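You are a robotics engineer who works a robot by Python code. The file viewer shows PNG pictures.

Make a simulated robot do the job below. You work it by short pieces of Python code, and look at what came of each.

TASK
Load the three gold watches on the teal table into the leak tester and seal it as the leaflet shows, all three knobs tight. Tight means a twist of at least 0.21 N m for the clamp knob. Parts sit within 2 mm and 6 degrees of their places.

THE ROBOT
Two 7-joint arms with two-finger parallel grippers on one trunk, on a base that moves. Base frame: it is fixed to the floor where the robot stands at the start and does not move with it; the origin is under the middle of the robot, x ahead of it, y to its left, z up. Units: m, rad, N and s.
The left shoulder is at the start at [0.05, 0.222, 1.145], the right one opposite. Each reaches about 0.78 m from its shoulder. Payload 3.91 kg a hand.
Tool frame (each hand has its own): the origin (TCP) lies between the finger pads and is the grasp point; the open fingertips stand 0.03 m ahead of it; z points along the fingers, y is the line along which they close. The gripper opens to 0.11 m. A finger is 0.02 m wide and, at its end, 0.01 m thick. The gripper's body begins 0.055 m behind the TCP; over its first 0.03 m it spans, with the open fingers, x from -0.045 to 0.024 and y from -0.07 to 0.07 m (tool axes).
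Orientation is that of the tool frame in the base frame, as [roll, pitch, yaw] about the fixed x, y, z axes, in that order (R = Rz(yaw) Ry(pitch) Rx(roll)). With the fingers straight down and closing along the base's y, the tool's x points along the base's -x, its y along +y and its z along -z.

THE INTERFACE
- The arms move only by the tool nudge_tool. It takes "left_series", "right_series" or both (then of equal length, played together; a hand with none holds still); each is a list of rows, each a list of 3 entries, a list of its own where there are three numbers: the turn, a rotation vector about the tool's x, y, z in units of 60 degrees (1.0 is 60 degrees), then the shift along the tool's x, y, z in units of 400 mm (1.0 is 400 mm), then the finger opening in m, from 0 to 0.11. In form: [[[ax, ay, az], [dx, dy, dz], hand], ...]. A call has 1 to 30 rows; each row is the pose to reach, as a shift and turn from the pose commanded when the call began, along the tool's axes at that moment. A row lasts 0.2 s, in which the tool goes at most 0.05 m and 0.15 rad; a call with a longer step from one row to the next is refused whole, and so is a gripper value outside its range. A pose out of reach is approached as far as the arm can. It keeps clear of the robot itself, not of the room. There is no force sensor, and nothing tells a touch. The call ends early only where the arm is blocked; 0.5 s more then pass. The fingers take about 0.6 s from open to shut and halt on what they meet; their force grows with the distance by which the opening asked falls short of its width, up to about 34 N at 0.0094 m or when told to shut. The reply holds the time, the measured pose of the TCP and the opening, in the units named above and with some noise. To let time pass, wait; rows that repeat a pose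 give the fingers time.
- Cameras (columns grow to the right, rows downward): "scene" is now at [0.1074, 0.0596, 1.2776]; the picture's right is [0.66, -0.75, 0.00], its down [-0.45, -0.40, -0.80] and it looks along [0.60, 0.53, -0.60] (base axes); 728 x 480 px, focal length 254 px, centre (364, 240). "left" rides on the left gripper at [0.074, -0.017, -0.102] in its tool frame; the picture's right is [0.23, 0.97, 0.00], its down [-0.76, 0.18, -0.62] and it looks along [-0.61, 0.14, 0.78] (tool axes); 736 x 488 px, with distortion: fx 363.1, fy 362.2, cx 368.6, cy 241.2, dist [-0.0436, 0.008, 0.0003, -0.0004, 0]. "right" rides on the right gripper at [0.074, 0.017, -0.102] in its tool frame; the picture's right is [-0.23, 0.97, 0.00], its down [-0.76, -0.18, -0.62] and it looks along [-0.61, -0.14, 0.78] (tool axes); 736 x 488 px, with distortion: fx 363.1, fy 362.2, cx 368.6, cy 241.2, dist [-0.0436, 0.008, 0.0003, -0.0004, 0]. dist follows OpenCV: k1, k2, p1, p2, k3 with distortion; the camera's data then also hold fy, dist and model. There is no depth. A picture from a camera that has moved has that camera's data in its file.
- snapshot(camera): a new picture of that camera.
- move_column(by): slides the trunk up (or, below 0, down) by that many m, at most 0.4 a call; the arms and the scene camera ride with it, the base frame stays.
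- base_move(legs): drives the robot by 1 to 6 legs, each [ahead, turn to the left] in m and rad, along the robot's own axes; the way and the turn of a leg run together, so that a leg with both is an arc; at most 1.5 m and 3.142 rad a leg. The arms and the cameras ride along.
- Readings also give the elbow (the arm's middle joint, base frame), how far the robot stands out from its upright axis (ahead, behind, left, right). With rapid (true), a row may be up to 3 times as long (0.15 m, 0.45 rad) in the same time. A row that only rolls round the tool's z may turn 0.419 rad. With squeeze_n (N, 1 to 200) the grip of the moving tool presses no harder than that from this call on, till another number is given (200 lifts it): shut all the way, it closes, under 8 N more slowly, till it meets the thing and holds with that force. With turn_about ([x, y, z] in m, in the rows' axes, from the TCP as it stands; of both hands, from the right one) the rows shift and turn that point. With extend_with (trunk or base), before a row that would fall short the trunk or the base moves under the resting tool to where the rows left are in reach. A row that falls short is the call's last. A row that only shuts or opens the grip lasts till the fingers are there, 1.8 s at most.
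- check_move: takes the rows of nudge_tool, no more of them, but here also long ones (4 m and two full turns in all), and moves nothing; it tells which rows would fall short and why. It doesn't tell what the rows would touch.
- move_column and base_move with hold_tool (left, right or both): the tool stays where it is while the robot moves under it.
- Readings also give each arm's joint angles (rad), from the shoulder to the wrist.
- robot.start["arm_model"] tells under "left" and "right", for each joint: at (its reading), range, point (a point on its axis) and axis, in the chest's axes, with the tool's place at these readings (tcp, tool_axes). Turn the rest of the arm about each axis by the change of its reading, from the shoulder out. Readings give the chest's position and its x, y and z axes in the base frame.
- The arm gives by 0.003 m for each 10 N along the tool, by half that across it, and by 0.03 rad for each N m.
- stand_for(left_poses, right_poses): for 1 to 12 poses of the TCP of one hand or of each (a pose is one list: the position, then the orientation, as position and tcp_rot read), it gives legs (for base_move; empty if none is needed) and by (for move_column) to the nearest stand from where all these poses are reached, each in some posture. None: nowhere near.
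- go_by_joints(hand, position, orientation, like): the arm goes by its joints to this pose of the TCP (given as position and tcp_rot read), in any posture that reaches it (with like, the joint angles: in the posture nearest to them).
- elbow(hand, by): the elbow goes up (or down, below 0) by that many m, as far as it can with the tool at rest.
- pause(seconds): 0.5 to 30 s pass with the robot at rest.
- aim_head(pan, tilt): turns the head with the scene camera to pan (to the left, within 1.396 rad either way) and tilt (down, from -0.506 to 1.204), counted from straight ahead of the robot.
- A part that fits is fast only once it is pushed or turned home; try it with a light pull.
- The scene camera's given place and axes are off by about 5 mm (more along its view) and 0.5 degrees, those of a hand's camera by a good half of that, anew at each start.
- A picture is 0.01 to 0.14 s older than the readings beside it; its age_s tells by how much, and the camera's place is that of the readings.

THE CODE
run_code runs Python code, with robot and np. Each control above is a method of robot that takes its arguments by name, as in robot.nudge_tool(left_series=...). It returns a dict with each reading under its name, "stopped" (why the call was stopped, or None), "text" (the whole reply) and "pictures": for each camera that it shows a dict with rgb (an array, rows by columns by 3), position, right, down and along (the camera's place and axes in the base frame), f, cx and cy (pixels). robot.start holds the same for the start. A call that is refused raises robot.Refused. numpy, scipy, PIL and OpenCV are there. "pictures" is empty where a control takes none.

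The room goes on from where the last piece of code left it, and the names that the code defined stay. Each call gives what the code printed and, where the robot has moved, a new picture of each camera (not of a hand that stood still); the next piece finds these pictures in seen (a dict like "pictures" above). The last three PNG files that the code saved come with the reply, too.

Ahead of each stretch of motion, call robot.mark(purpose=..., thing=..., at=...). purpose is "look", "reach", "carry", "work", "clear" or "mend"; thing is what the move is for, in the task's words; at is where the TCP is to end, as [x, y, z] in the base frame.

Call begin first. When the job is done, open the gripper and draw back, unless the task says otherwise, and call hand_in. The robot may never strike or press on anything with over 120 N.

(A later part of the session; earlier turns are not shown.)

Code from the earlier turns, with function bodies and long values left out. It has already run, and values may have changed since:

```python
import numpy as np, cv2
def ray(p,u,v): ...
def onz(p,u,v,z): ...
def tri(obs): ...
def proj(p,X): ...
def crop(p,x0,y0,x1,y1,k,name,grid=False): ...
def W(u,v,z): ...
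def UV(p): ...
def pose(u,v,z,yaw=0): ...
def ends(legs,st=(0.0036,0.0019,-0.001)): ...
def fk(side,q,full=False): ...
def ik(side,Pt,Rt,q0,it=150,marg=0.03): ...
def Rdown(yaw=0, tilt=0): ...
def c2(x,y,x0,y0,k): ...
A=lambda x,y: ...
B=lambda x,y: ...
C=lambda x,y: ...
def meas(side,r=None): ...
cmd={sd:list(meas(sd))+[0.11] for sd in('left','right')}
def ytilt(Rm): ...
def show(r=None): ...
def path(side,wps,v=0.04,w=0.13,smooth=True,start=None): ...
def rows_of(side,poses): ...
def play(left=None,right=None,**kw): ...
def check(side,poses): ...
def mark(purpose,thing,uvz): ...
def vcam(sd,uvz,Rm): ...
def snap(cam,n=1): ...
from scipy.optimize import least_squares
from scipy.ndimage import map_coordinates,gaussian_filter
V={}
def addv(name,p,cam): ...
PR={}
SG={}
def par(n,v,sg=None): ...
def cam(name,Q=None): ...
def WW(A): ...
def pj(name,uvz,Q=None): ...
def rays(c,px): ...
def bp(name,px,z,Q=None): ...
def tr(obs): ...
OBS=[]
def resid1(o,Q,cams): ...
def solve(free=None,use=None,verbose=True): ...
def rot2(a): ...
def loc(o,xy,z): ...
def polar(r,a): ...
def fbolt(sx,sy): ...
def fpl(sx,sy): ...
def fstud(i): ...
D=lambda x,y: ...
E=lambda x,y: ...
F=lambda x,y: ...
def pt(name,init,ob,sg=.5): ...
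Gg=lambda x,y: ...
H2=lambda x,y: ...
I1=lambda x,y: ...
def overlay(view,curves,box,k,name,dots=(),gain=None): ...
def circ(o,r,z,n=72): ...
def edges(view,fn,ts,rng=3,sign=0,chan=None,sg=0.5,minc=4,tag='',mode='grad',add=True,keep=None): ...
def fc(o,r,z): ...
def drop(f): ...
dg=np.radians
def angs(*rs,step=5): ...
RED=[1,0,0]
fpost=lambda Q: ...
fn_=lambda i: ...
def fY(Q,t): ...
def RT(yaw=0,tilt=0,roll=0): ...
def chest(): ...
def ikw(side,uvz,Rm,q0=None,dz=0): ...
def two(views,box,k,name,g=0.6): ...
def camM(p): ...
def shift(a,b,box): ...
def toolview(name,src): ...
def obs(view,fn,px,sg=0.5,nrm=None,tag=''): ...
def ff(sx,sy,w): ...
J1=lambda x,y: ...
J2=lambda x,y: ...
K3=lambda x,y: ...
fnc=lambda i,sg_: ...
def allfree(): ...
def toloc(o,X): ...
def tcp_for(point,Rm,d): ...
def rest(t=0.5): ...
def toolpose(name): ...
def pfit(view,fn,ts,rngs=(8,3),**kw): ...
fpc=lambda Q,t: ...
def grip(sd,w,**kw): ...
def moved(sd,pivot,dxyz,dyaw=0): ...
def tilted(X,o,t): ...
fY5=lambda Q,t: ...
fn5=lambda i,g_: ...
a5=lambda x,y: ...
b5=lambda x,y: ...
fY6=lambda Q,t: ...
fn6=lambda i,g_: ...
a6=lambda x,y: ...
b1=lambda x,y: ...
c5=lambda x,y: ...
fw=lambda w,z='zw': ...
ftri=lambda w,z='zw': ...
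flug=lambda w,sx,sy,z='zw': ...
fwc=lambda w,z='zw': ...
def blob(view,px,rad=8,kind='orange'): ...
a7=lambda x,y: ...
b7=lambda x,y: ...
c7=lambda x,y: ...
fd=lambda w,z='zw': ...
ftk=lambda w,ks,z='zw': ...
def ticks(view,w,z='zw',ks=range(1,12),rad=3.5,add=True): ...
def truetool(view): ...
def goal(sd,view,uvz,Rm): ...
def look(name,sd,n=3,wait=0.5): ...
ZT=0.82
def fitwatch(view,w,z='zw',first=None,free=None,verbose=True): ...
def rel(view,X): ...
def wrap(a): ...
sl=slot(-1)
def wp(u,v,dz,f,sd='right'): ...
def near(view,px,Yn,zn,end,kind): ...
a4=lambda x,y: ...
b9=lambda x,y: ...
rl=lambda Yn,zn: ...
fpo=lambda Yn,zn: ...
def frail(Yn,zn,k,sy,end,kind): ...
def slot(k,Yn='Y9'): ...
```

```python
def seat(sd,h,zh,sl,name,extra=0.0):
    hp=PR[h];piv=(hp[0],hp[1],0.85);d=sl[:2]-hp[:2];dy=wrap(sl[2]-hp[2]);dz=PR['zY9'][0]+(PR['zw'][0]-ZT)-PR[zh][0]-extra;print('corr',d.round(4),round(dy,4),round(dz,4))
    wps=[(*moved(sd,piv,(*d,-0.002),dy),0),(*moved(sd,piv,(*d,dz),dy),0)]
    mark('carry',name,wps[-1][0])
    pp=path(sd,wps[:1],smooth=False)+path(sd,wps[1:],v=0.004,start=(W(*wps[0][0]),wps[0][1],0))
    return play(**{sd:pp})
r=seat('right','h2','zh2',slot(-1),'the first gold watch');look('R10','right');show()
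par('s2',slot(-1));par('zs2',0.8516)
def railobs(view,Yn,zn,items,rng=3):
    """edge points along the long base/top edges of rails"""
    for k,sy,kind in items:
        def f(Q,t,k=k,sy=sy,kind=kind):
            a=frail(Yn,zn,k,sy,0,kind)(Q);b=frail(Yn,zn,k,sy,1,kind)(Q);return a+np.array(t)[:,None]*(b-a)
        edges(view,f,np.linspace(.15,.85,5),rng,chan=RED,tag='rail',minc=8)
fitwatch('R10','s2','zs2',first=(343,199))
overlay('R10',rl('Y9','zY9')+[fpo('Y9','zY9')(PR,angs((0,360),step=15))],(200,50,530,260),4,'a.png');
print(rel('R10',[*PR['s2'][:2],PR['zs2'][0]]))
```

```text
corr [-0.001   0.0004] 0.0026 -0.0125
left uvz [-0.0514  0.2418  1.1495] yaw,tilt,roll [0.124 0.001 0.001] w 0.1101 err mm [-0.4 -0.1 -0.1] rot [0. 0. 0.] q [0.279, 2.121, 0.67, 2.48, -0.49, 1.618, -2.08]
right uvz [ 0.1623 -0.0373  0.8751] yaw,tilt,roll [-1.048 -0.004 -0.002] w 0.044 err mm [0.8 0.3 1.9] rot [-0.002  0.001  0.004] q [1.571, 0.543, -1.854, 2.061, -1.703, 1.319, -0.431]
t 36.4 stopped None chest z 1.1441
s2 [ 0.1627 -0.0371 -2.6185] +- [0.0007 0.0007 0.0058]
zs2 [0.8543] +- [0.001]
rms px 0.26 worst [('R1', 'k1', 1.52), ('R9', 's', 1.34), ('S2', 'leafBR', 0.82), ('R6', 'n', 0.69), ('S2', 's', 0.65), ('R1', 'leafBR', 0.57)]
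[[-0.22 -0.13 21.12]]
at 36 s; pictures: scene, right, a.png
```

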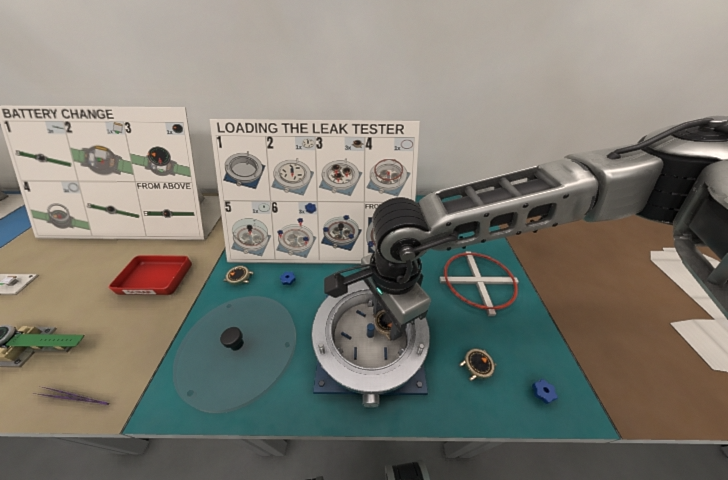

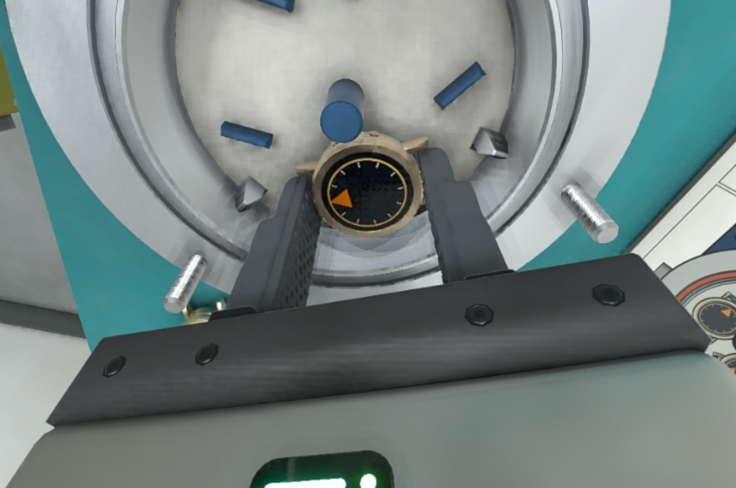

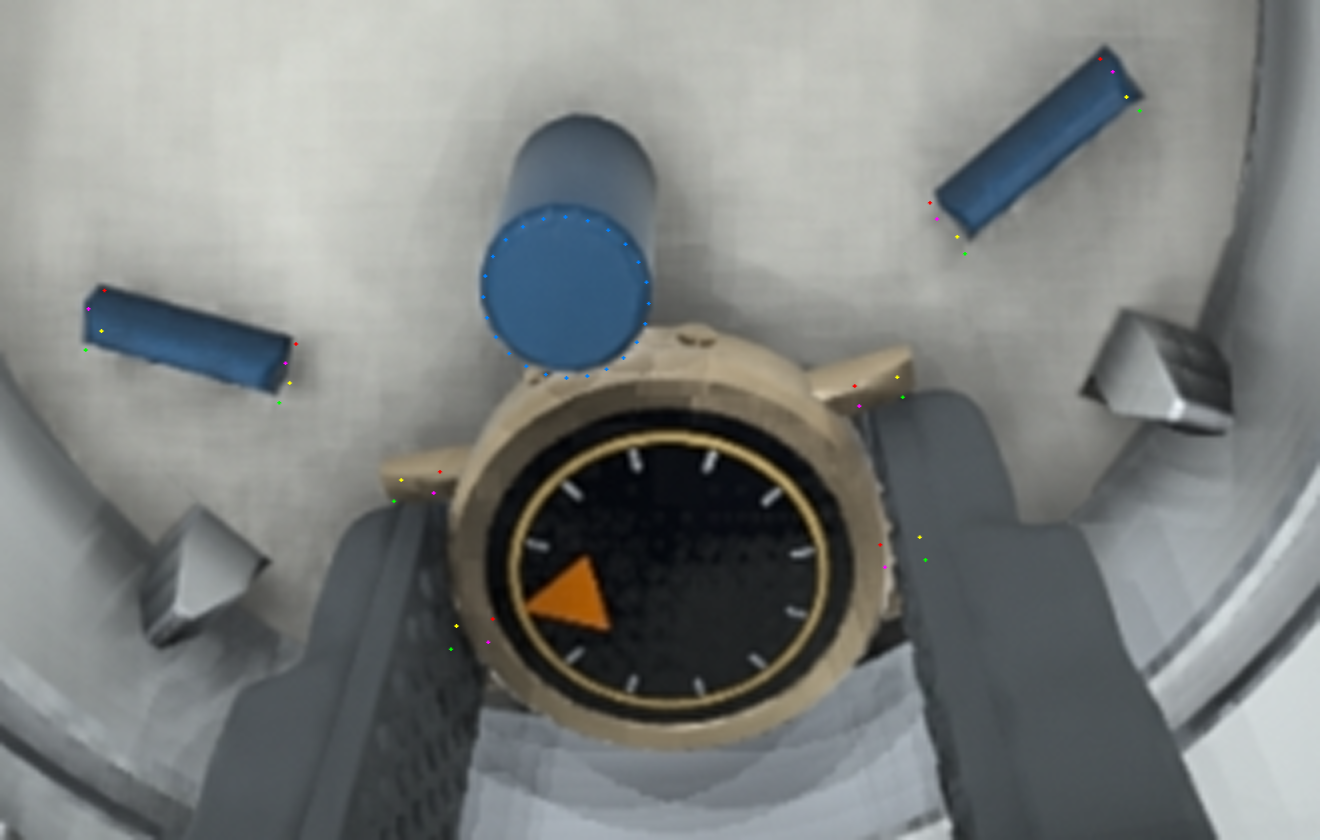

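```python
a10=lambda x,y:np.array(c2(x,y,200,50,4))
for px,end,kind in[(a10(102,283),1,'in'),(a10(83,303),1,'top'),(a10(82,342),1,'topout'),(a10(277,396),0,'topout'),(a10(294,336),0,'in'),(a10(1106,44),1,'in'),(a10(934,192),0,'in'),(a10(970,241),0,'topout'),(a10(1146,96),1,'topout')]:
    d,f=near('R10',px,'Y9','zY9',end,kind);obs('R10',f,px,tag='rail')
obs('R10',lambda Q:loc(Q['Y9'],[0,0],Q['zY9'][0]+Q['hpost'][0]),a10(566,288),tag='post')
edges('R10',fc('T','rfl','zfl'),angs((20,60),(170,225)),5,chan=RED,tag='fl')
solve(free=allfree(),verbose=['s2','zs2','Y9','zY9','n_R10'])
print(slot(-1),toloc(slot(-1),PR['s2'])*1e3,'height of watch bottom over tray',PR['zs2']-PR['zY9']-(PR['zw']-ZT))
print(truetool('R10')[0]-truetool('R9')[0],V['R10']['cmd'][0]-V['R9']['cmd'][0])
```

```text
Y9 [ 0.1456 -0.0085  2.087 ] +- [0.0004 0.0004 0.0018]
zY9 [0.8369] +- [0.0005]
s2 [ 0.163  -0.0381 -2.6197] +- [0.0005 0.0005 0.0057]
zs2 [0.8537] +- [0.0009]
n_R10 [-0.0001  0.0002  0.0011 -0.0002 -0.0001  0.0012] +- [0.0003 0.0003 0.0003 0.0012 0.0011 0.0011]
rms px 0.26 worst [('R1', 'k1', 1.5), ('R9', 's', 1.49), ('R9', 's', 0.89), ('S2', 'leafBR', 0.83), ('R6', 'n', 0.7), ('S2', 's', 0.65)]
[ 0.16251148 -0.03836694 -2.62540711] [[-0.55825494 -0.04325244]] height of watch bottom over tray [0.00224999]
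[-0.00054229  0.00072069 -0.0103844 ] [-0.00103756  0.00043362 -0.01248235]
at 36 s; pictures: none, as the robot has not moved
```

```python
p0=UV(cmd['right'][0]);R0_=cmd['right'][1]
mark('clear','the first gold watch',(p0[0],p0[1],p0[2]+0.06))
up=W(p0[0],p0[1],p0[2]+0.0018)
play(right=[(up,R0_,0.0),(up,R0_,0.049)])
look('R11','right',wait=0)
w=PR['w1'];yaw=w[2]+np.pi/2
g=(w[0],w[1],ZT+0.0075+0.0298);Rg=RT(yaw,0)
wps=[((p0[0],p0[1],p0[2]+0.04),R0_,0.05),((p0[0]-0.005,p0[1]-0.015,0.94),RT(-0.85,0),0.052),((w[0]+0.01,w[1]+0.03,0.94),RT(yaw-0.3,0),0.062),((w[0],w[1],0.90),Rg,0.064),((w[0],w[1],0.872),Rg,0.064)]
pp=path('right',wps,v=0.035);pp+=path('right',[(g,Rg,0.064)],v=0.008,start=pp[-1],smooth=False);print(len(pp),check('right',pp))
mark('reach','the second gold watch',g)
r=play(right=pp);look('R12','right');show();look('S12','scene',wait=0)
fitwatch('R12','w1')
w=PR['w1'];print('watch in tool mm',rel('R12',[w[0],w[1],PR['zw'][0]]),'yaw err',ytilt(truetool('R12')[1])[0]-w[2]-np.pi/2,ytilt(truetool('R12')[1]))
crop(V['R11'],200,50,530,260,4,'a.png');crop(V['S12'],320,280,425,385,8,'b.png')
```

```text
17 every row is in reach
left uvz [-0.0511  0.2419  1.1496] yaw,tilt,roll [0.124 0.001 0.001] w 0.1101 err mm [0. 0. 0.] rot [0. 0. 0.] q [0.281, 2.122, 0.67, 2.477, -0.489, 1.621, -2.082]
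right uvz [ 0.1009 -0.188   0.8561] yaw,tilt,roll [ 0.437 -0.002 -0.001] w 0.0638 err mm [ 0.4 -1.6 -1.2] rot [-0.001  0.002  0.   ] q [1.564, 1.152, -2.018, 2.459, -1.934, 1.293, -2.094]
t 41.8 stopped None chest z 1.1411
w1 [ 0.1005 -0.1858 -1.1318] +- [0.0003 0.0004 0.0056]
zw [0.8347] +- [0.0007]
rms px 0.25 worst [('R1', 'k1', 1.5), ('R9', 's', 1.49), ('R9', 's', 0.93), ('S2', 'leafBR', 0.84), ('R6', 'n', 0.69), ('S2', 's', 0.66)]
watch in tool mm [[-0.53  1.53 22.42]] yaw err -0.0006986654555363181 (0.43828266015848844, -0.0009633146148052467, -0.0006436087786810169)
at 42 s; pictures: scene, right, a.png, b.png
```

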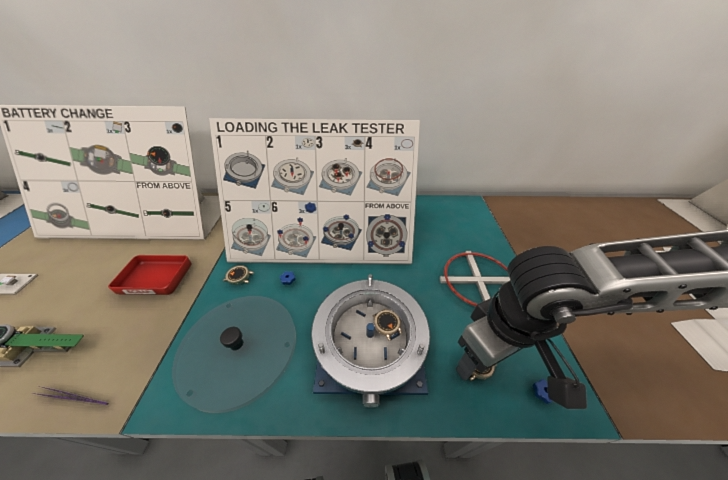

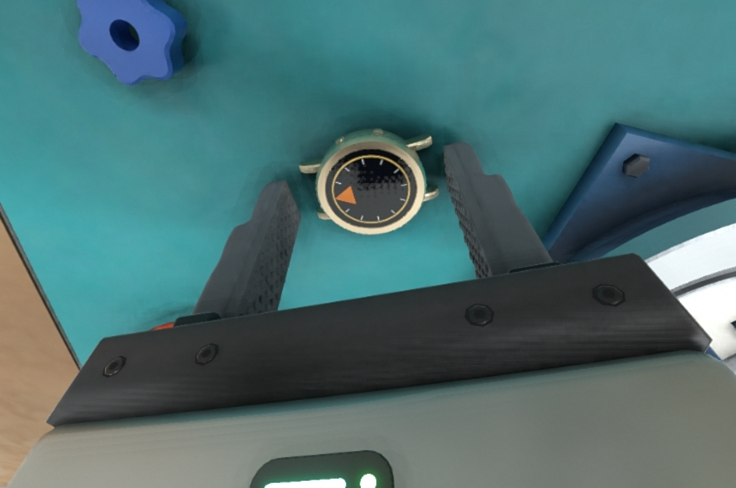

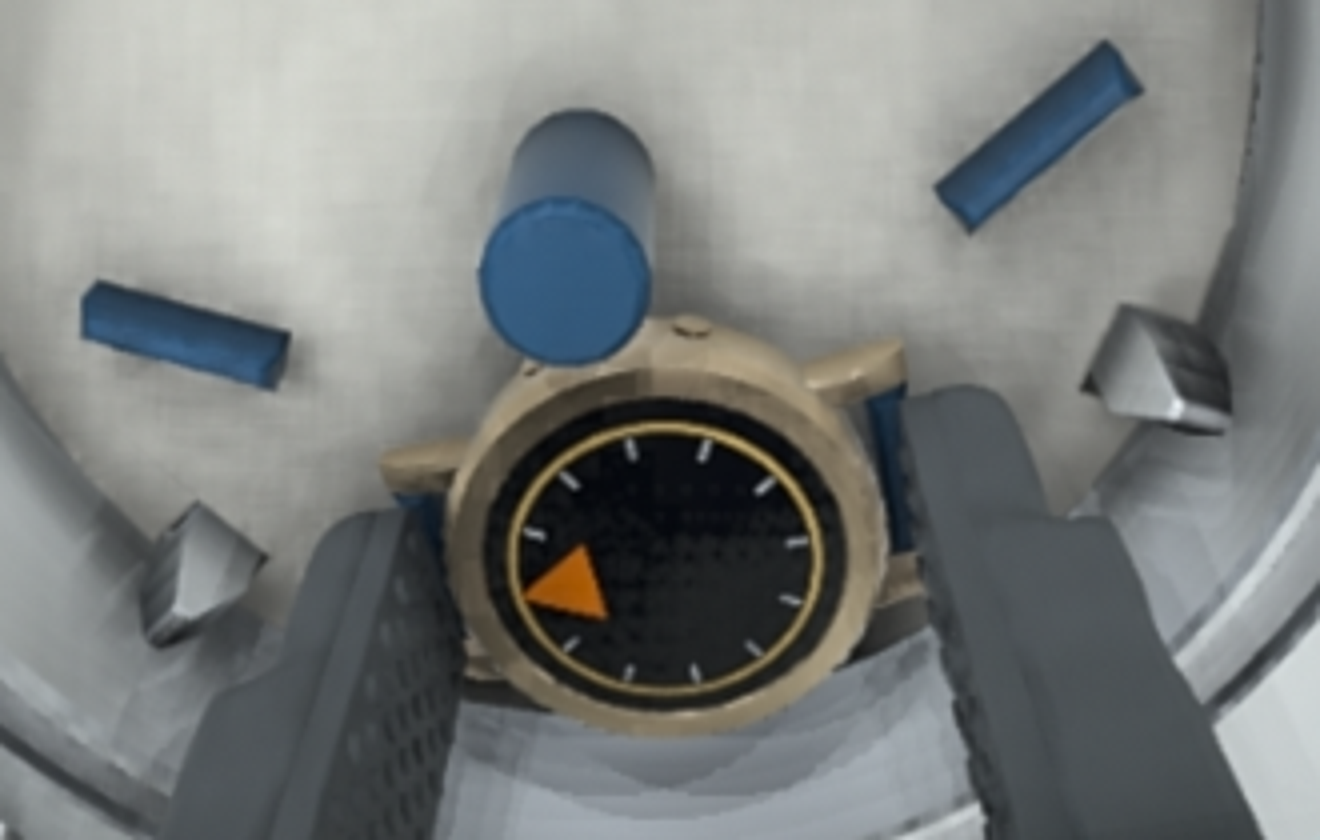

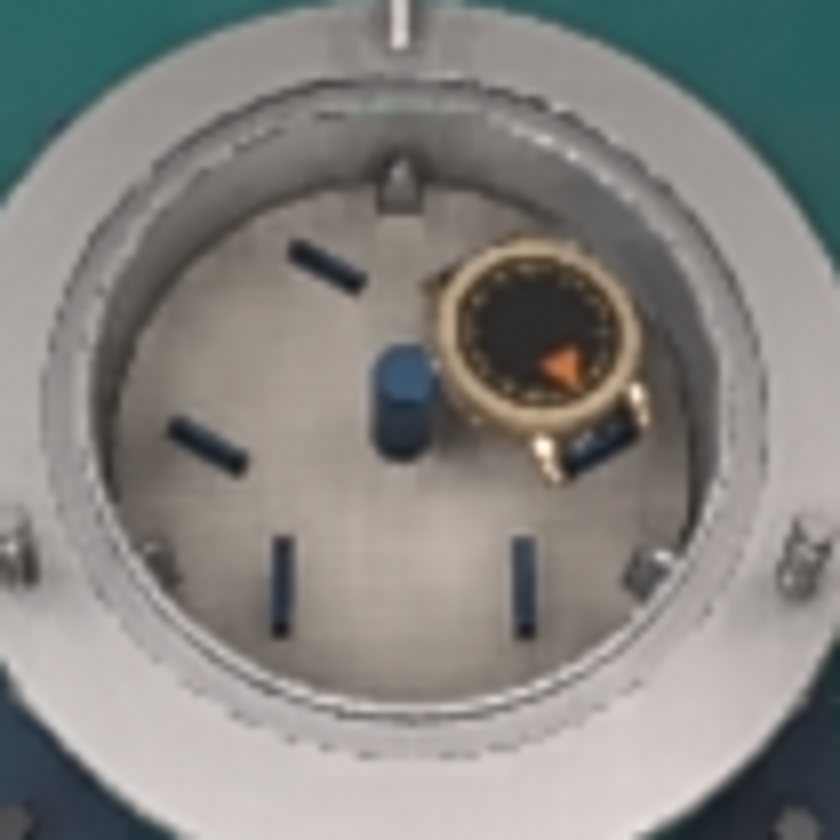

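```python
w=PR['w1'];p,Rv=truetool('R12')
g,Rg=goal('right','R12',(w[0],w[1],p[2]),Rv)
mark('reach','the second gold watch',g)
r=play(right=[(W(*g),Rg,0.058),(W(*g),Rg,0.056),(W(*g),Rg,0.0)]);print(r['right_gripper_width'])
sl=slot(1);dy=wrap(sl[2]-w[2]);piv=(w[0],w[1],0.83);print(sl,dy)
if 0.042<r['right_gripper_width']<0.0455:
    wps=[wp(w[0],w[1],0.025,0),wp(w[0]+.01,w[1]+0.03,0.07,.15),wp(w[0]+.03,w[1]+0.09,0.085,.5),wp(sl[0]-.003,sl[1]-0.015,0.08,.97),wp(sl[0],sl[1],0.058,1),wp(sl[0],sl[1],0.030,1)]
    pp=path('right',wps,v=0.03);print(len(pp),check('right',pp))
    mark('carry','the second gold watch',wps[-1][0])
    r=play(right=pp);look('R13','right');show()
    par('h1',[*sl]);par('zh1',0.8647)
    fitwatch('R13','h1','zh1',first=(343,199));print(rel('R13',[*PR['h1'][:2],PR['zh1'][0]]))
    overlay('R13',rl('Y9','zY9')+[fpo('Y9','zY9')(PR,angs((0,360),step=15))],(200,0,530,220),4,'a.png');
```

```text
0.044
[ 0.16287984  0.0214229  -0.5307215 ] 0.6010935017468162
12 every row is in reach
left uvz [-0.0511  0.2419  1.1496] yaw,tilt,roll [0.124 0.001 0.001] w 0.1101 err mm [0. 0. 0.] rot [0. 0. 0.] q [0.279, 2.121, 0.668, 2.482, -0.492, 1.618, -2.08]
right uvz [0.1617 0.0209 0.885 ] yaw,tilt,roll [ 1.038 -0.    -0.003] w 0.044 err mm [-0.1 -0.6 -2.3] rot [-0.001 -0.002  0.   ] q [1.59, 0.337, -1.82, 1.929, -1.642, 1.339, -2.456]
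t 46.3 stopped None chest z 1.1449
h1 [ 0.1608  0.0208 -0.5169] +- [0.0006 0.0007 0.0058]
zh1 [0.8618] +- [0.001]
rms px 0.25 worst [('R1', 'k1', 1.5), ('R9', 's', 1.49), ('R9', 's', 0.93), ('S2', 'leafBR', 0.84), ('R6', 'n', 0.69), ('S2', 's', 0.66)]
[[ 0.46  0.24 24.16]]
at 46 s; pictures: scene, right, a.png
```

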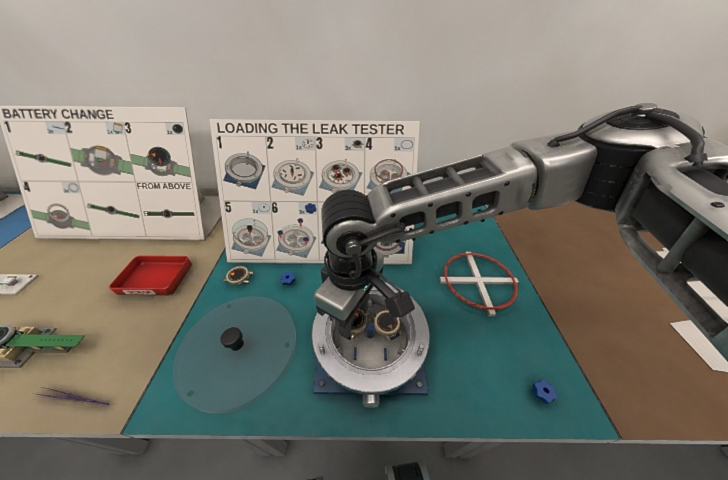

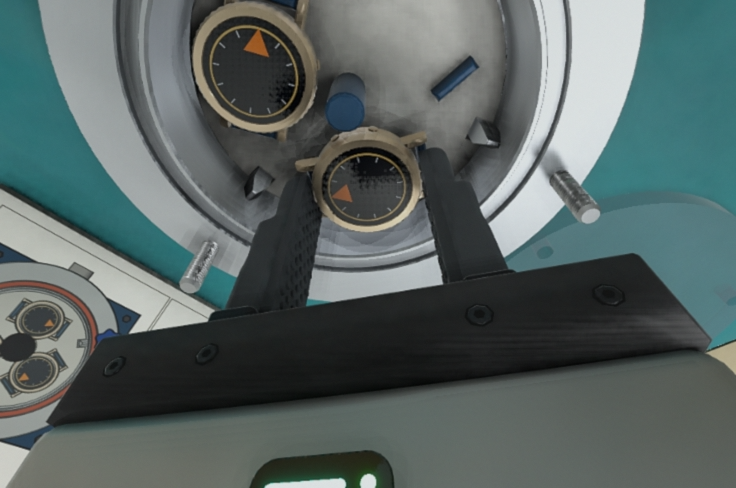

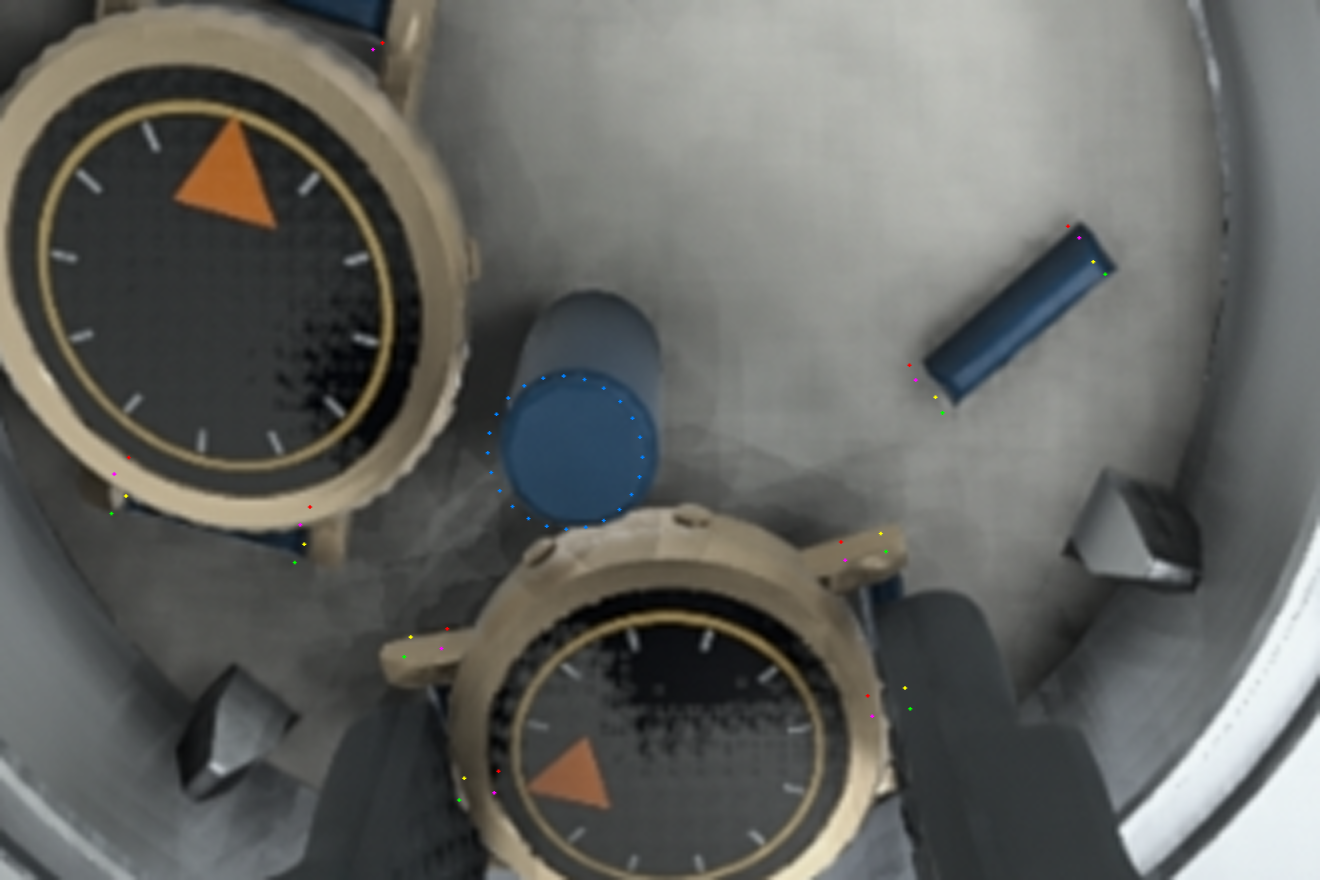

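```python
a13=lambda x,y:np.array(c2(x,y,200,0,4))
for px,end,kind in[(a13(1081,220),1,'in'),(a13(922,363),0,'in'),(a13(955,407),0,'topout'),(a13(1119,268),1,'topout')]:
    d,f=near('R13',px,'Y9','zY9',end,kind);obs('R13',f,px,tag='rail')
obs('R13',lambda Q:loc(Q['Y9'],[0,0],Q['zY9'][0]+Q['hpost'][0]),a13(580,447),tag='post')
fn9=lambda i,g_:(lambda Q:loc(Q['Y9']+[0,0,i*2*np.pi/3],[Q['rn'][0],g_*Q['hn'][0]],Q['zY9'][0]))
def notchobs(view,pxs):
    for px in pxs:
        d,i,g_=min((np.linalg.norm(pj(view,fn9(i,g_)(PR))[0]-px),i,g_) for i in range(3) for g_ in(-1,1));obs(view,fn9(i,g_),px,.6,tag='n')
notchobs('R13',[a13(235,662),a13(299,716),a13(1061,550)])
edges('R13',fc('T','rfl','zfl'),angs((-55,-15),(130,175)),5,chan=RED,tag='fl')
solve(free=allfree(),verbose=False)
par('f2',slot(-1));par('zf2',0.8516);fitwatch('R13','f2','zf2',first=a13(230,182))
def tiltfit(view,w,z):
    """free 6-dof fit of one dial from this view's observations"""
    O=[o for o in OBS if o[0]==view and o[5] in('we','tk','tri') and np.linalg.norm(o[1](PR).mean(0)[:2]-PR[w][:2])<0.016];c=cam(view)
    def f(x):
        Q=dict(PR);Q[w]=x[:3];Q[z]=x[3:4];out=[]
        for o in O:
            d=proj(c,WW(tilted(o[1](Q),x,x[4:6])))-o[2];out.append((d.ravel() if o[3] is None else (d*o[3]).sum(1)))
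        return np.concatenate(out)
    r_=least_squares(f,np.r_[PR[w],PR[z],0,0],loss='soft_l1',f_scale=.4,x_scale=[.001,.001,.02,.001,.02,.02]);return r_.x.round(4),round(float(np.sqrt(np.mean(r_.fun**2))),2)
print('first: off',toloc(slot(-1),PR['f2'])*1e3,np.degrees(PR['f2'][2]-slot(-1)[2]),PR['zf2']-PR['zY9']-(PR['zw']-ZT),tiltfit('R13','f2','zf2'))
print('held',PR['h1'],PR['zh1'],slot(1),tiltfit('R13','h1','zh1'),tiltfit('R12','w1','zw'),tiltfit('R9','h2','zh2'))
```

```text
f2 [ 0.1622 -0.0381 -2.6173] +- [0.0004 0.0003 0.0048]
zf2 [0.8517] +- [0.0008]
rms px 0.26 worst [('R9', 's', 1.85), ('R1', 'k1', 1.5), ('R9', 's', 1.49), ('S2', 'leafBR', 0.81), ('S2', 's', 0.68), ('R6', 'n', 0.64)]
first: off [[-0.1075377   0.24809446]] 0.4382285670757644 [-2.42346676e-05] (array([ 1.6230e-01, -3.8100e-02, -2.6175e+00,  8.5140e-01,  5.9000e-03,
       -3.0000e-04]), 0.13)
held [ 0.16144476  0.02052047 -0.51707893] [0.86224986] [ 0.16237855  0.02152524 -0.53056181] (array([ 0.1614,  0.0205, -0.5171,  0.8622,  0.    ,  0.    ]), 0.0) (array([ 0.1005, -0.1859, -1.1309,  0.8343,  0.0064,  0.0024]), 0.09) (array([ 1.6290e-01, -3.8100e-02, -2.6287e+00,  8.6430e-01,  1.0000e-03,
       -6.7000e-03]), 0.13)
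at 46 s; pictures: none, as the robot has not moved
```

```python
def fitwatch(view,w,z='zw',first=None,free=None,verbose=True):
    drop(lambda o:o[0]==view and o[5] in('tri'+w,'we'+w,'tk'+w))
    q=pj(view,ftri(w,z)(PR))[0] if first is None else first
    obs(view,ftri(w,z),blob(view,q,16),.4,tag='tri'+w)
    fr=free or allfree()
    e=OBS[-1][2][0];X=bp(view,[e],PR[z][0])[0]-ftri(w,z)(PR)[0];PR[w]=PR[w]+[X[0],X[1],0]
    for it in range(3):
        drop(lambda o:o[0]==view and o[5] in('we'+w,'tk'+w))
        edges(view,fd(w,z),angs((0,360),step=12),3 if it==0 else 1.5,chan=RED,tag='we'+w,sign=1,minc=8)
        if it:
            n0=len(OBS);ticks(view,w,z)
            if len(OBS)>n0: OBS[-1]=OBS[-1][:5]+('tk'+w,)
        solve(free=fr if it==2 else [w,z],verbose=[w,z] if it==2 and verbose else False)
def tiltfit(view,w,z):
    O=[o for o in OBS if o[0]==view and o[5] in('we'+w,'tk'+w,'tri'+w)];c=cam(view)
    def f(x):
        Q=dict(PR);Q[w]=x[:3];Q[z]=x[3:4];out=[]
        for o in O:
            d=proj(c,WW(tilted(o[1](Q),x,x[4:6])))-o[2];out.append((d.ravel() if o[3] is None else (d*o[3]).sum(1)))
        return np.concatenate(out)
    r_=least_squares(f,np.r_[PR[w],PR[z],0,0],loss='soft_l1',f_scale=.4,x_scale=[.001,.001,.02,.001,.02,.02]);return r_.x.round(4).tolist(),round(float(np.sqrt(np.mean(r_.fun**2))),2),len(r_.fun)
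drop(lambda o:o[0]=='R13' and o[5] in('we','tk','tri'))
fitwatch('R13','f2','zf2',first=a13(230,182));fitwatch('R13','h1','zh1',first=a13(575,780))
print(slot(1),tiltfit('R13','h1','zh1'),rel('R13',[*PR['h1'][:2],PR['zh1'][0]]))
```

```text
f2 [ 0.1622 -0.0381 -2.6172] +- [0.0004 0.0003 0.0048]
zf2 [0.8517] +- [0.0008]
rms px 0.26 worst [('R9', 's', 1.85), ('R1', 'k1', 1.5), ('R9', 's', 1.5), ('S2', 'leafBR', 0.81), ('S2', 's', 0.68), ('R6', 'n', 0.64)]
h1 [ 0.1616  0.0204 -0.5171] +- [0.0004 0.0004 0.0058]
zh1 [0.8622] +- [0.0008]
rms px 0.26 worst [('R9', 's', 1.85), ('R1', 'k1', 1.5), ('R9', 's', 1.49), ('S2', 'leafBR', 0.81), ('S2', 's', 0.68), ('R6', 'n', 0.64)]
[ 0.16237642  0.02152264 -0.53056532] ([0.1616, 0.0204, -0.5193, 0.8623, 0.0071, -0.0042], 0.15, 54) [[ 0.52  0.25 24.09]]
at 46 s; pictures: none, as the robot has not moved
```

```python
r=seat('right','h1','zh1',slot(1),'the second gold watch',extra=0.0003);look('R14','right');show()
par('s1',slot(1));par('zs1',0.8516)
fitwatch('R14','f2','zf2',verbose=False)
edges('R14',fc('T','rfl','zfl'),angs((-55,-15),(130,175)),5,chan=RED,tag='fl')
fitwatch('R14','s1','zs1',first=a13(575,780))
print('off',toloc(slot(1),PR['s1'])*1e3,np.degrees(PR['s1'][2]-slot(1)[2]),PR['zs1']-PR['zY9']-(PR['zw']-ZT),tiltfit('R14','s1','zs1'),rel('R14',[*PR['s1'][:2],PR['zs1'][0]]))
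overlay('R14',rl('Y9','zY9')+[fpo('Y9','zY9')(PR,angs((0,360),step=15))],(200,20,530,250),4,'a.png');
```

```text
corr [0.0008 0.0011] -0.0135 -0.0109
left uvz [-0.0511  0.2419  1.1496] yaw,tilt,roll [0.124 0.001 0.001] w 0.1101 err mm [0. 0. 0.] rot [0. 0. 0.] q [0.279, 2.121, 0.668, 2.482, -0.492, 1.618, -2.08]
right uvz [0.1629 0.0221 0.8758] yaw,tilt,roll [ 1.03e+00  1.00e-03 -1.00e-03] w 0.044 err mm [ 0.3 -0.5 -0.6] rot [ 0.001 -0.001  0.006] q [1.571, 0.33, -1.834, 1.911, -1.663, 1.323, -2.452]
t 48.1 stopped None chest z 1.1449
s1 [ 0.163   0.0217 -0.5251] +- [0.0004 0.0004 0.0058]
zs1 [0.8519] +- [0.0008]
rms px 0.25 worst [('R9', 's', 1.83), ('R1', 'k1', 1.48), ('R9', 's', 1.47), ('S2', 'leafBR', 0.79), ('S2', 's', 0.68), ('R6', 'n', 0.64)]
off [[0.5796001  0.64465267]] 0.3089925715462959 [0.00013279] ([0.163, 0.0217, -0.5279, 0.8519, 0.0088, -0.006], 0.14, 54) [[ 0.53  0.25 24.14]]
at 48 s; pictures: scene, right, a.png
```

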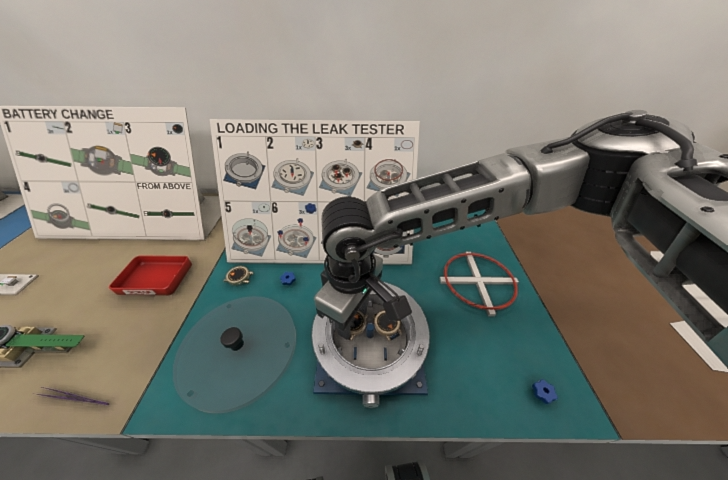

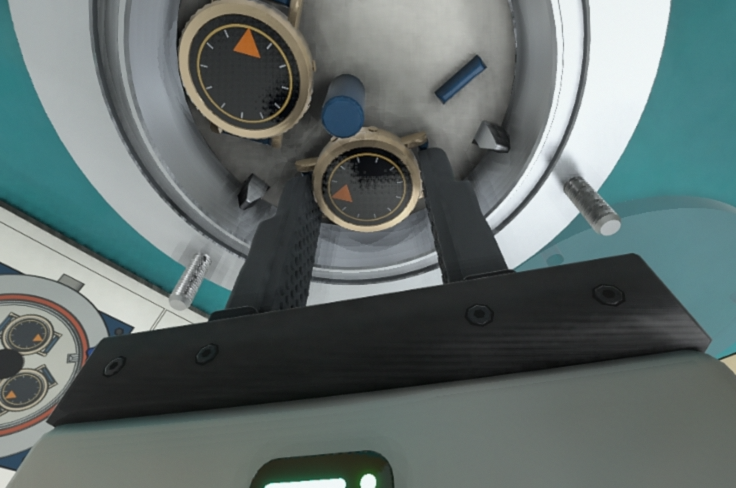

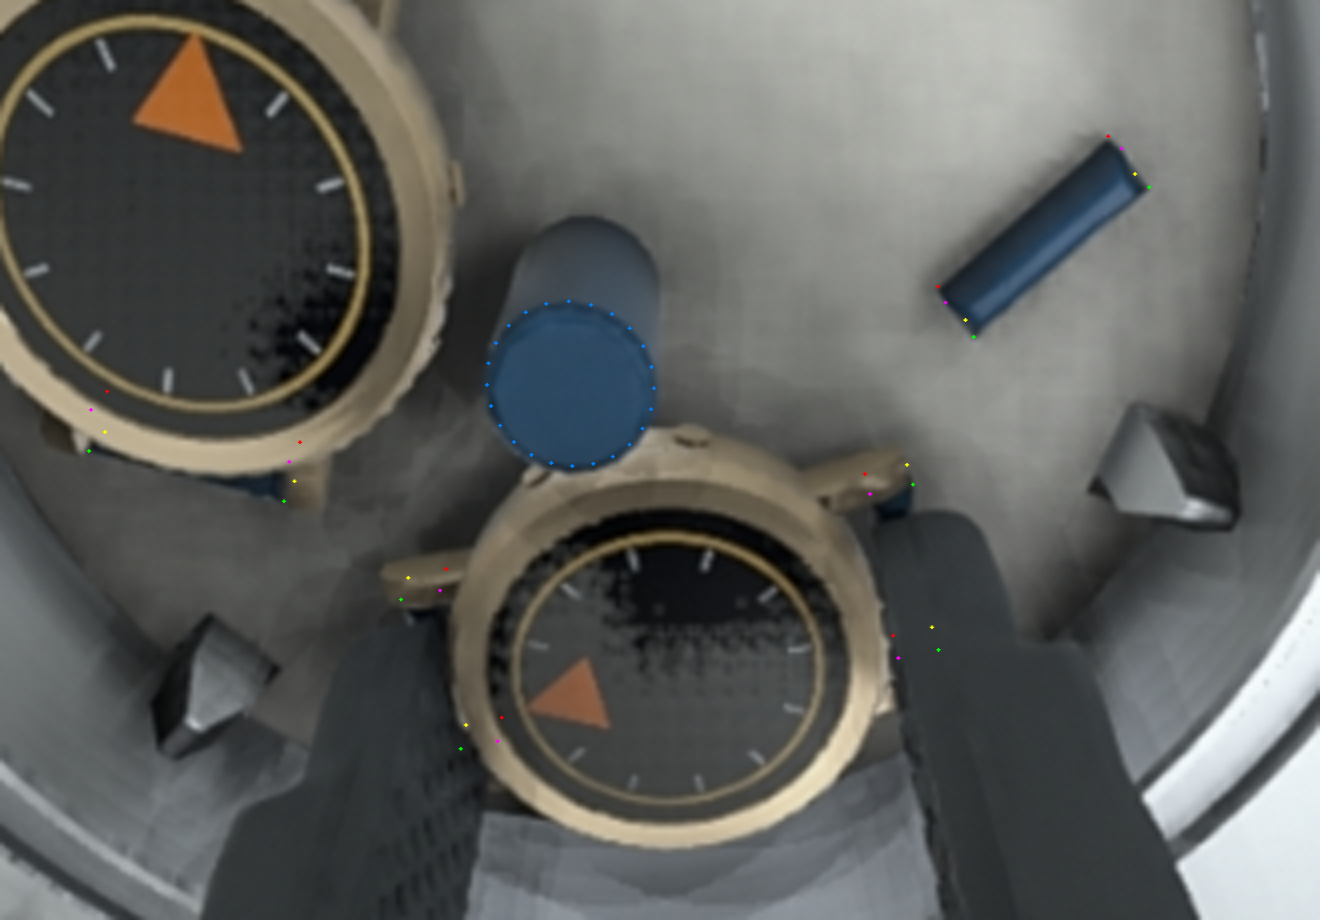

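```python
par('O',[0.27,-0.237]);par('zO',0.835);par('rO',0.0705)
fO=lambda o,z:(lambda Q,t:loc(np.r_[Q[o][:2],0],polar(Q['rO'][0],t),Q[z][0]))
def ringpts(view,fn,ts,rng=10,tag='O',sg=0.5,add=True,wmax=40):
    ts=np.array(ts,float);q=pj(view,fn(PR,ts));q2=pj(view,fn(PR,ts+1e-4));t=q2-q;t/=np.linalg.norm(t,axis=1)[:,None];n=np.c_[t[:,1],-t[:,0]]
    im=V[view]['rgb'].astype(float);g=(im[...,0]-im[...,1])/(im[...,0]+im[...,1]+20);ss=np.arange(-rng,rng+.01,.1);out=[];ok=[];wd=[]
    for i in range(len(ts)):
        if not(3<q[i,0]<g.shape[1]-4 and 3<q[i,1]<g.shape[0]-4): continue
        pr=np.mean([map_coordinates(g,(q[i]+j*t[i]+ss[:,None]*n[i]).T[::-1],order=1,mode='nearest') for j in(-1,0,1)],0)
        j=np.argmax(pr)
        if pr[j]<0.15: continue
        pk=np.median(pr[pr>0.7*pr[j]]);tl=(pk+pr[:j+1].min())/2;tr_=(pk+pr[j:].min())/2
        a=j
        while a>0 and pr[a]>tl:a-=1
        b=j
        while b<len(ss)-1 and pr[b]>tr_:b+=1
        if a==0 or b==len(ss)-1 or pr[:j+1].min()>0.08 or pr[j:].min()>0.08: continue
        out.append(q[i]+(ss[a]+ss[b])/2*n[i]);ok.append(i);wd.append(ss[b]-ss[a])
    if add and ok:
        tt=ts[ok];obs(view,lambda Q,tt=tt:fn(Q,tt),out,sg*max(1,np.sqrt(len(ok)/12)),n[ok],tag)
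    d=np.linalg.norm(fn(PR,ts[ok])-UV(cam(view)['position']),axis=1) if ok else 0
    return len(ok),(np.median(np.array(wd)*d/V[view]['f']) if ok else 0)
for it in range(2):
    drop(lambda o:o[5]=='O')
    for v,rng in[('R7',18),('R8',20),('R1',8),('R2',10),('S3b',5),('S12',5)]: print(v,ringpts(v,fO('O','zO'),angs((15,80),(105,170),(195,260),(285,350),step=7),rng),end=';')
    solve(free=allfree(),verbose=['O','zO','rO'])
par('X',[0.27,-0.237,0.0]);par('zX',0.832);par('cross',[0.082,0.005])
fX=lambda k,sy:(lambda Q:loc(Q['X']+[0,0,k*np.pi/2],[Q['cross'][0],sy*Q['cross'][1]],Q['zX'][0]))
for k,sy,px in[(2,-1,c7(105,297)),(2,1,c7(68,408)),(3,-1,c7(374,1005)),(3,1,c7(443,1015))]: obs('R7',fX(k,sy),px,tag='X')
for sx,sy,px in[(-1,1,F(520,893)),(-1,-1,F(498,945)),(1,1,F(682,945))]: obs('L1',flug('w3',sx,sy),px,.8,tag='lug')
PR['lug'][:]=[0.027,0.0122,0.8252]
obs('R12',lambda Q:Q['k1'][None],(123.5,34.5),.7,tag='k1');obs('R12',fbolt(-1,-1),(637,167),1.2,tag='b');obs('R12',fpl(-1,-1),(618,127),1.2,tag='p')
solve(free=allfree(),verbose=['X','zX','cross','w3','k1'])
overlay('R7',[fO('O','zO')(PR,angs((0,360),step=3)),np.vstack([fX(k,g_)(PR) for k in range(4) for g_ in(-1,1)])],(485,0,736,270),4,'a.png');
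```

```text
R7 (18, np.float64(0.006446636041867329));R8 (13, np.float64(0.006397766858362282));R1 (26, np.float64(0.00821564775545337));R2 (14, np.float64(0.00867803114994915));S3b (40, np.float64(0.00991290374512263));S12 (27, np.float64(0.00957885894770186));O [ 0.2727 -0.2423] +- [0.0006 0.0005]
zO [0.8331] +- [0.0009]
rO [0.0708] +- [0.0002]
rms px 0.25 worst [('R9', 's', 1.81), ('R1', 'k1', 1.49), ('R9', 's', 1.47), ('S2', 'leafBR', 0.74), ('S2', 's', 0.69), ('R6', 'n', 0.65)]
R7 (20, np.float64(0.0065742213684697095));R8 (15, np.float64(0.006524834567874845));R1 (26, np.float64(0.00828655539653704));R2 (14, np.float64(0.008841300978223476));S3b (40, np.float64(0.010248231175166034));S12 (27, np.float64(0.009889124017909577));O [ 0.2726 -0.2423] +- [0.0006 0.0005]
zO [0.8332] +- [0.0008]
rO [0.0709] +- [0.0002]
rms px 0.25 worst [('R9', 's', 1.83), ('R1', 'k1', 1.5), ('R9', 's', 1.49), ('S2', 'leafBR', 0.75), ('S2', 's', 0.69), ('R6', 'n', 0.65)]
k1 [ 0.0592 -0.2714  0.8386] +- [0.0003 0.0004 0.0006]
w3 [0.2787 0.274  1.4996] +- [0.0008 0.0006 0.0291]
X [ 0.2768 -0.2431  0.0019] +- [1.9725 0.491  0.0026]
zX [0.8257] +- [2.1537]
cross [0.0838 0.0059] +- [1.1061 0.0774]
rms px 0.28 worst [('R12', 'p', 3.36), ('R9', 's', 1.83), ('R1', 'k1', 1.51), ('R9', 's', 1.51), ('R12', 'b', 1.48), ('S2', 'leafBR', 0.74)]
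at 48 s; pictures: a.png
```

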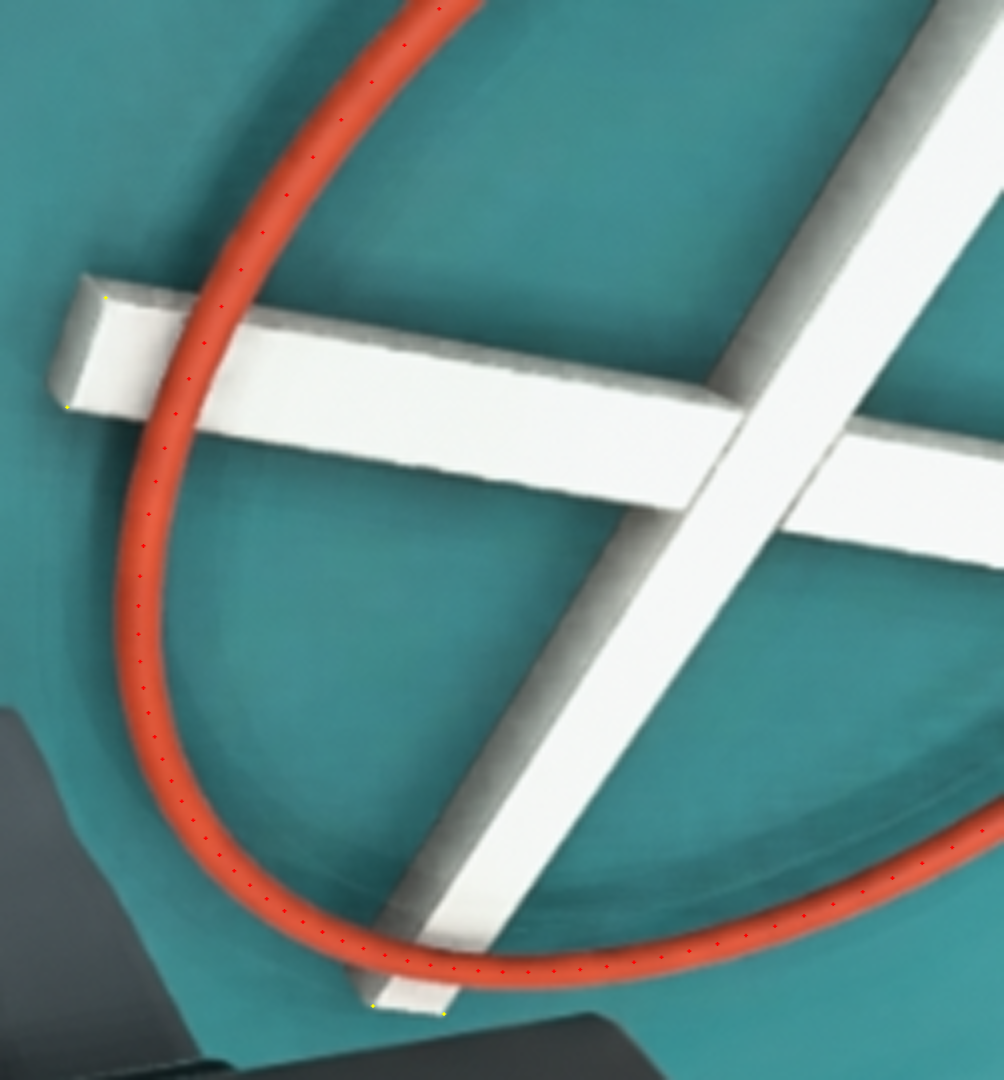

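```python
drop(lambda o:o[5]=='X' or(o[0]=='R12' and o[5] in('p','b')));[PR.pop(k) for k in('X','zX','cross')]
solve(free=allfree(),verbose=['O','zO','w3'])
p0=UV(cmd['right'][0]);R0_=cmd['right'][1]
mark('clear','the second gold watch',(p0[0],p0[1],p0[2]+0.06))
grip('right',0.05)
O=PR['O'];a=dg(135);go=(O[0]+.0709*np.cos(a),O[1]+.0709*np.sin(a),PR['zO'][0]-0.002+0.0298);Ro_=RT(a-np.pi/2,0)
pr_=path('right',[((p0[0],p0[1],p0[2]+0.04),R0_,0.05),((p0[0]+0.003,p0[1]-0.02,0.942),RT(1.0,0),0.045),((go[0]-0.01,go[1]+0.035,0.942),RT(0.82,0),0.026),((go[0],go[1],0.905),Ro_,0.022),((go[0],go[1],0.878),Ro_,0.022)],v=0.028)
pr_+=path('right',[(go,Ro_,0.022)],v=0.009,start=pr_[-1],smooth=False)
w=PR['w3'];g=(w[0],w[1],ZT+0.0075+0.0298);Rg=RT(w[2]-np.pi/2,0)
pl=path('left',[((0.23,0.27,0.96),RT(w[2]-np.pi/2+0.02,0),0.075),((w[0]-0.004,w[1],0.905),Rg,0.068),((w[0],w[1],0.874),Rg,0.068)],v=0.036)
pl+=path('left',[(g,Rg,0.068)],v=0.009,start=pl[-1],smooth=False)
print(len(pr_),len(pl),check('right',pr_),check('left',pl))
mark('reach','the third gold watch (left hand) and the seal ring (right hand)',g)
r=play(left=pl,right=pr_);look('L15','left');show();look('R15','right',wait=0);look('S15','scene',wait=0)
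fitwatch('L15','w3')
w=PR['w3'];print('watch in tool mm',rel('L15',[w[0],w[1],PR['zw'][0]]),'yaw err',ytilt(truetool('L15')[1])[0]-w[2]+np.pi/2,ytilt(truetool('L15')[1]))
crop(V['L15'],255,110,485,260,6,'a.png',10)
```

```text
w3 [0.2787 0.274  1.4988] +- [0.0008 0.0006 0.0291]
O [ 0.2726 -0.2423] +- [0.0006 0.0005]
zO [0.8332] +- [0.0008]
rms px 0.25 worst [('R9', 's', 1.83), ('R1', 'k1', 1.55), ('R9', 's', 1.52), ('S2', 'leafBR', 0.75), ('S2', 's', 0.69), ('R6', 'n', 0.65)]
15 16 every row is in reach left hand would fall short: row 13, 14, 15, 16 (row 13: joint 1, 2 at its end (1 is at the shoulder); short by 0.02 m and 0.0 rad; another posture of the arm reaches the last pose; with extend_with the robot looks for a place from which the rows are in reach)
left uvz [0.2708 0.273  0.9057] yaw,tilt,roll [-0.066 -0.     0.003] w 0.0677 err mm [-7.9 -1.  48.4] rot [ 0.003 -0.     0.006] q [-1.171, 2.562, 0.785, 1.571, -1.185, 1.047, -2.585]
right uvz [ 0.2248 -0.1933  0.8776] yaw,tilt,roll [0.791 0.002 0.005] w 0.0224 err mm [ 2.3 -1.1 16.6] rot [0.005 0.002 0.006] q [1.602, 1.028, -1.89, 2.021, -1.681, 1.299, -2.8]
t 52.5 stopped None chest z 1.1469
w3 [0.2791 0.274  1.4961] +- [0.0006 0.0005 0.0069]
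zw [0.8349] +- [0.0005]
rms px 0.26 worst [('R9', 's', 1.81), ('R1', 'k1', 1.6), ('R9', 's', 1.54), ('L15', 'tkw3', 0.89), ('S2', 'leafBR', 0.75), ('S2', 's', 0.69)]
watch in tool mm [[-8.57 -3.31 71.98]] yaw err 0.004949771091569577 (-0.06970839506211346, -0.002180874914116369, 0.0015122442985057178)
at 53 s; pictures: scene, right, left, a.png
```

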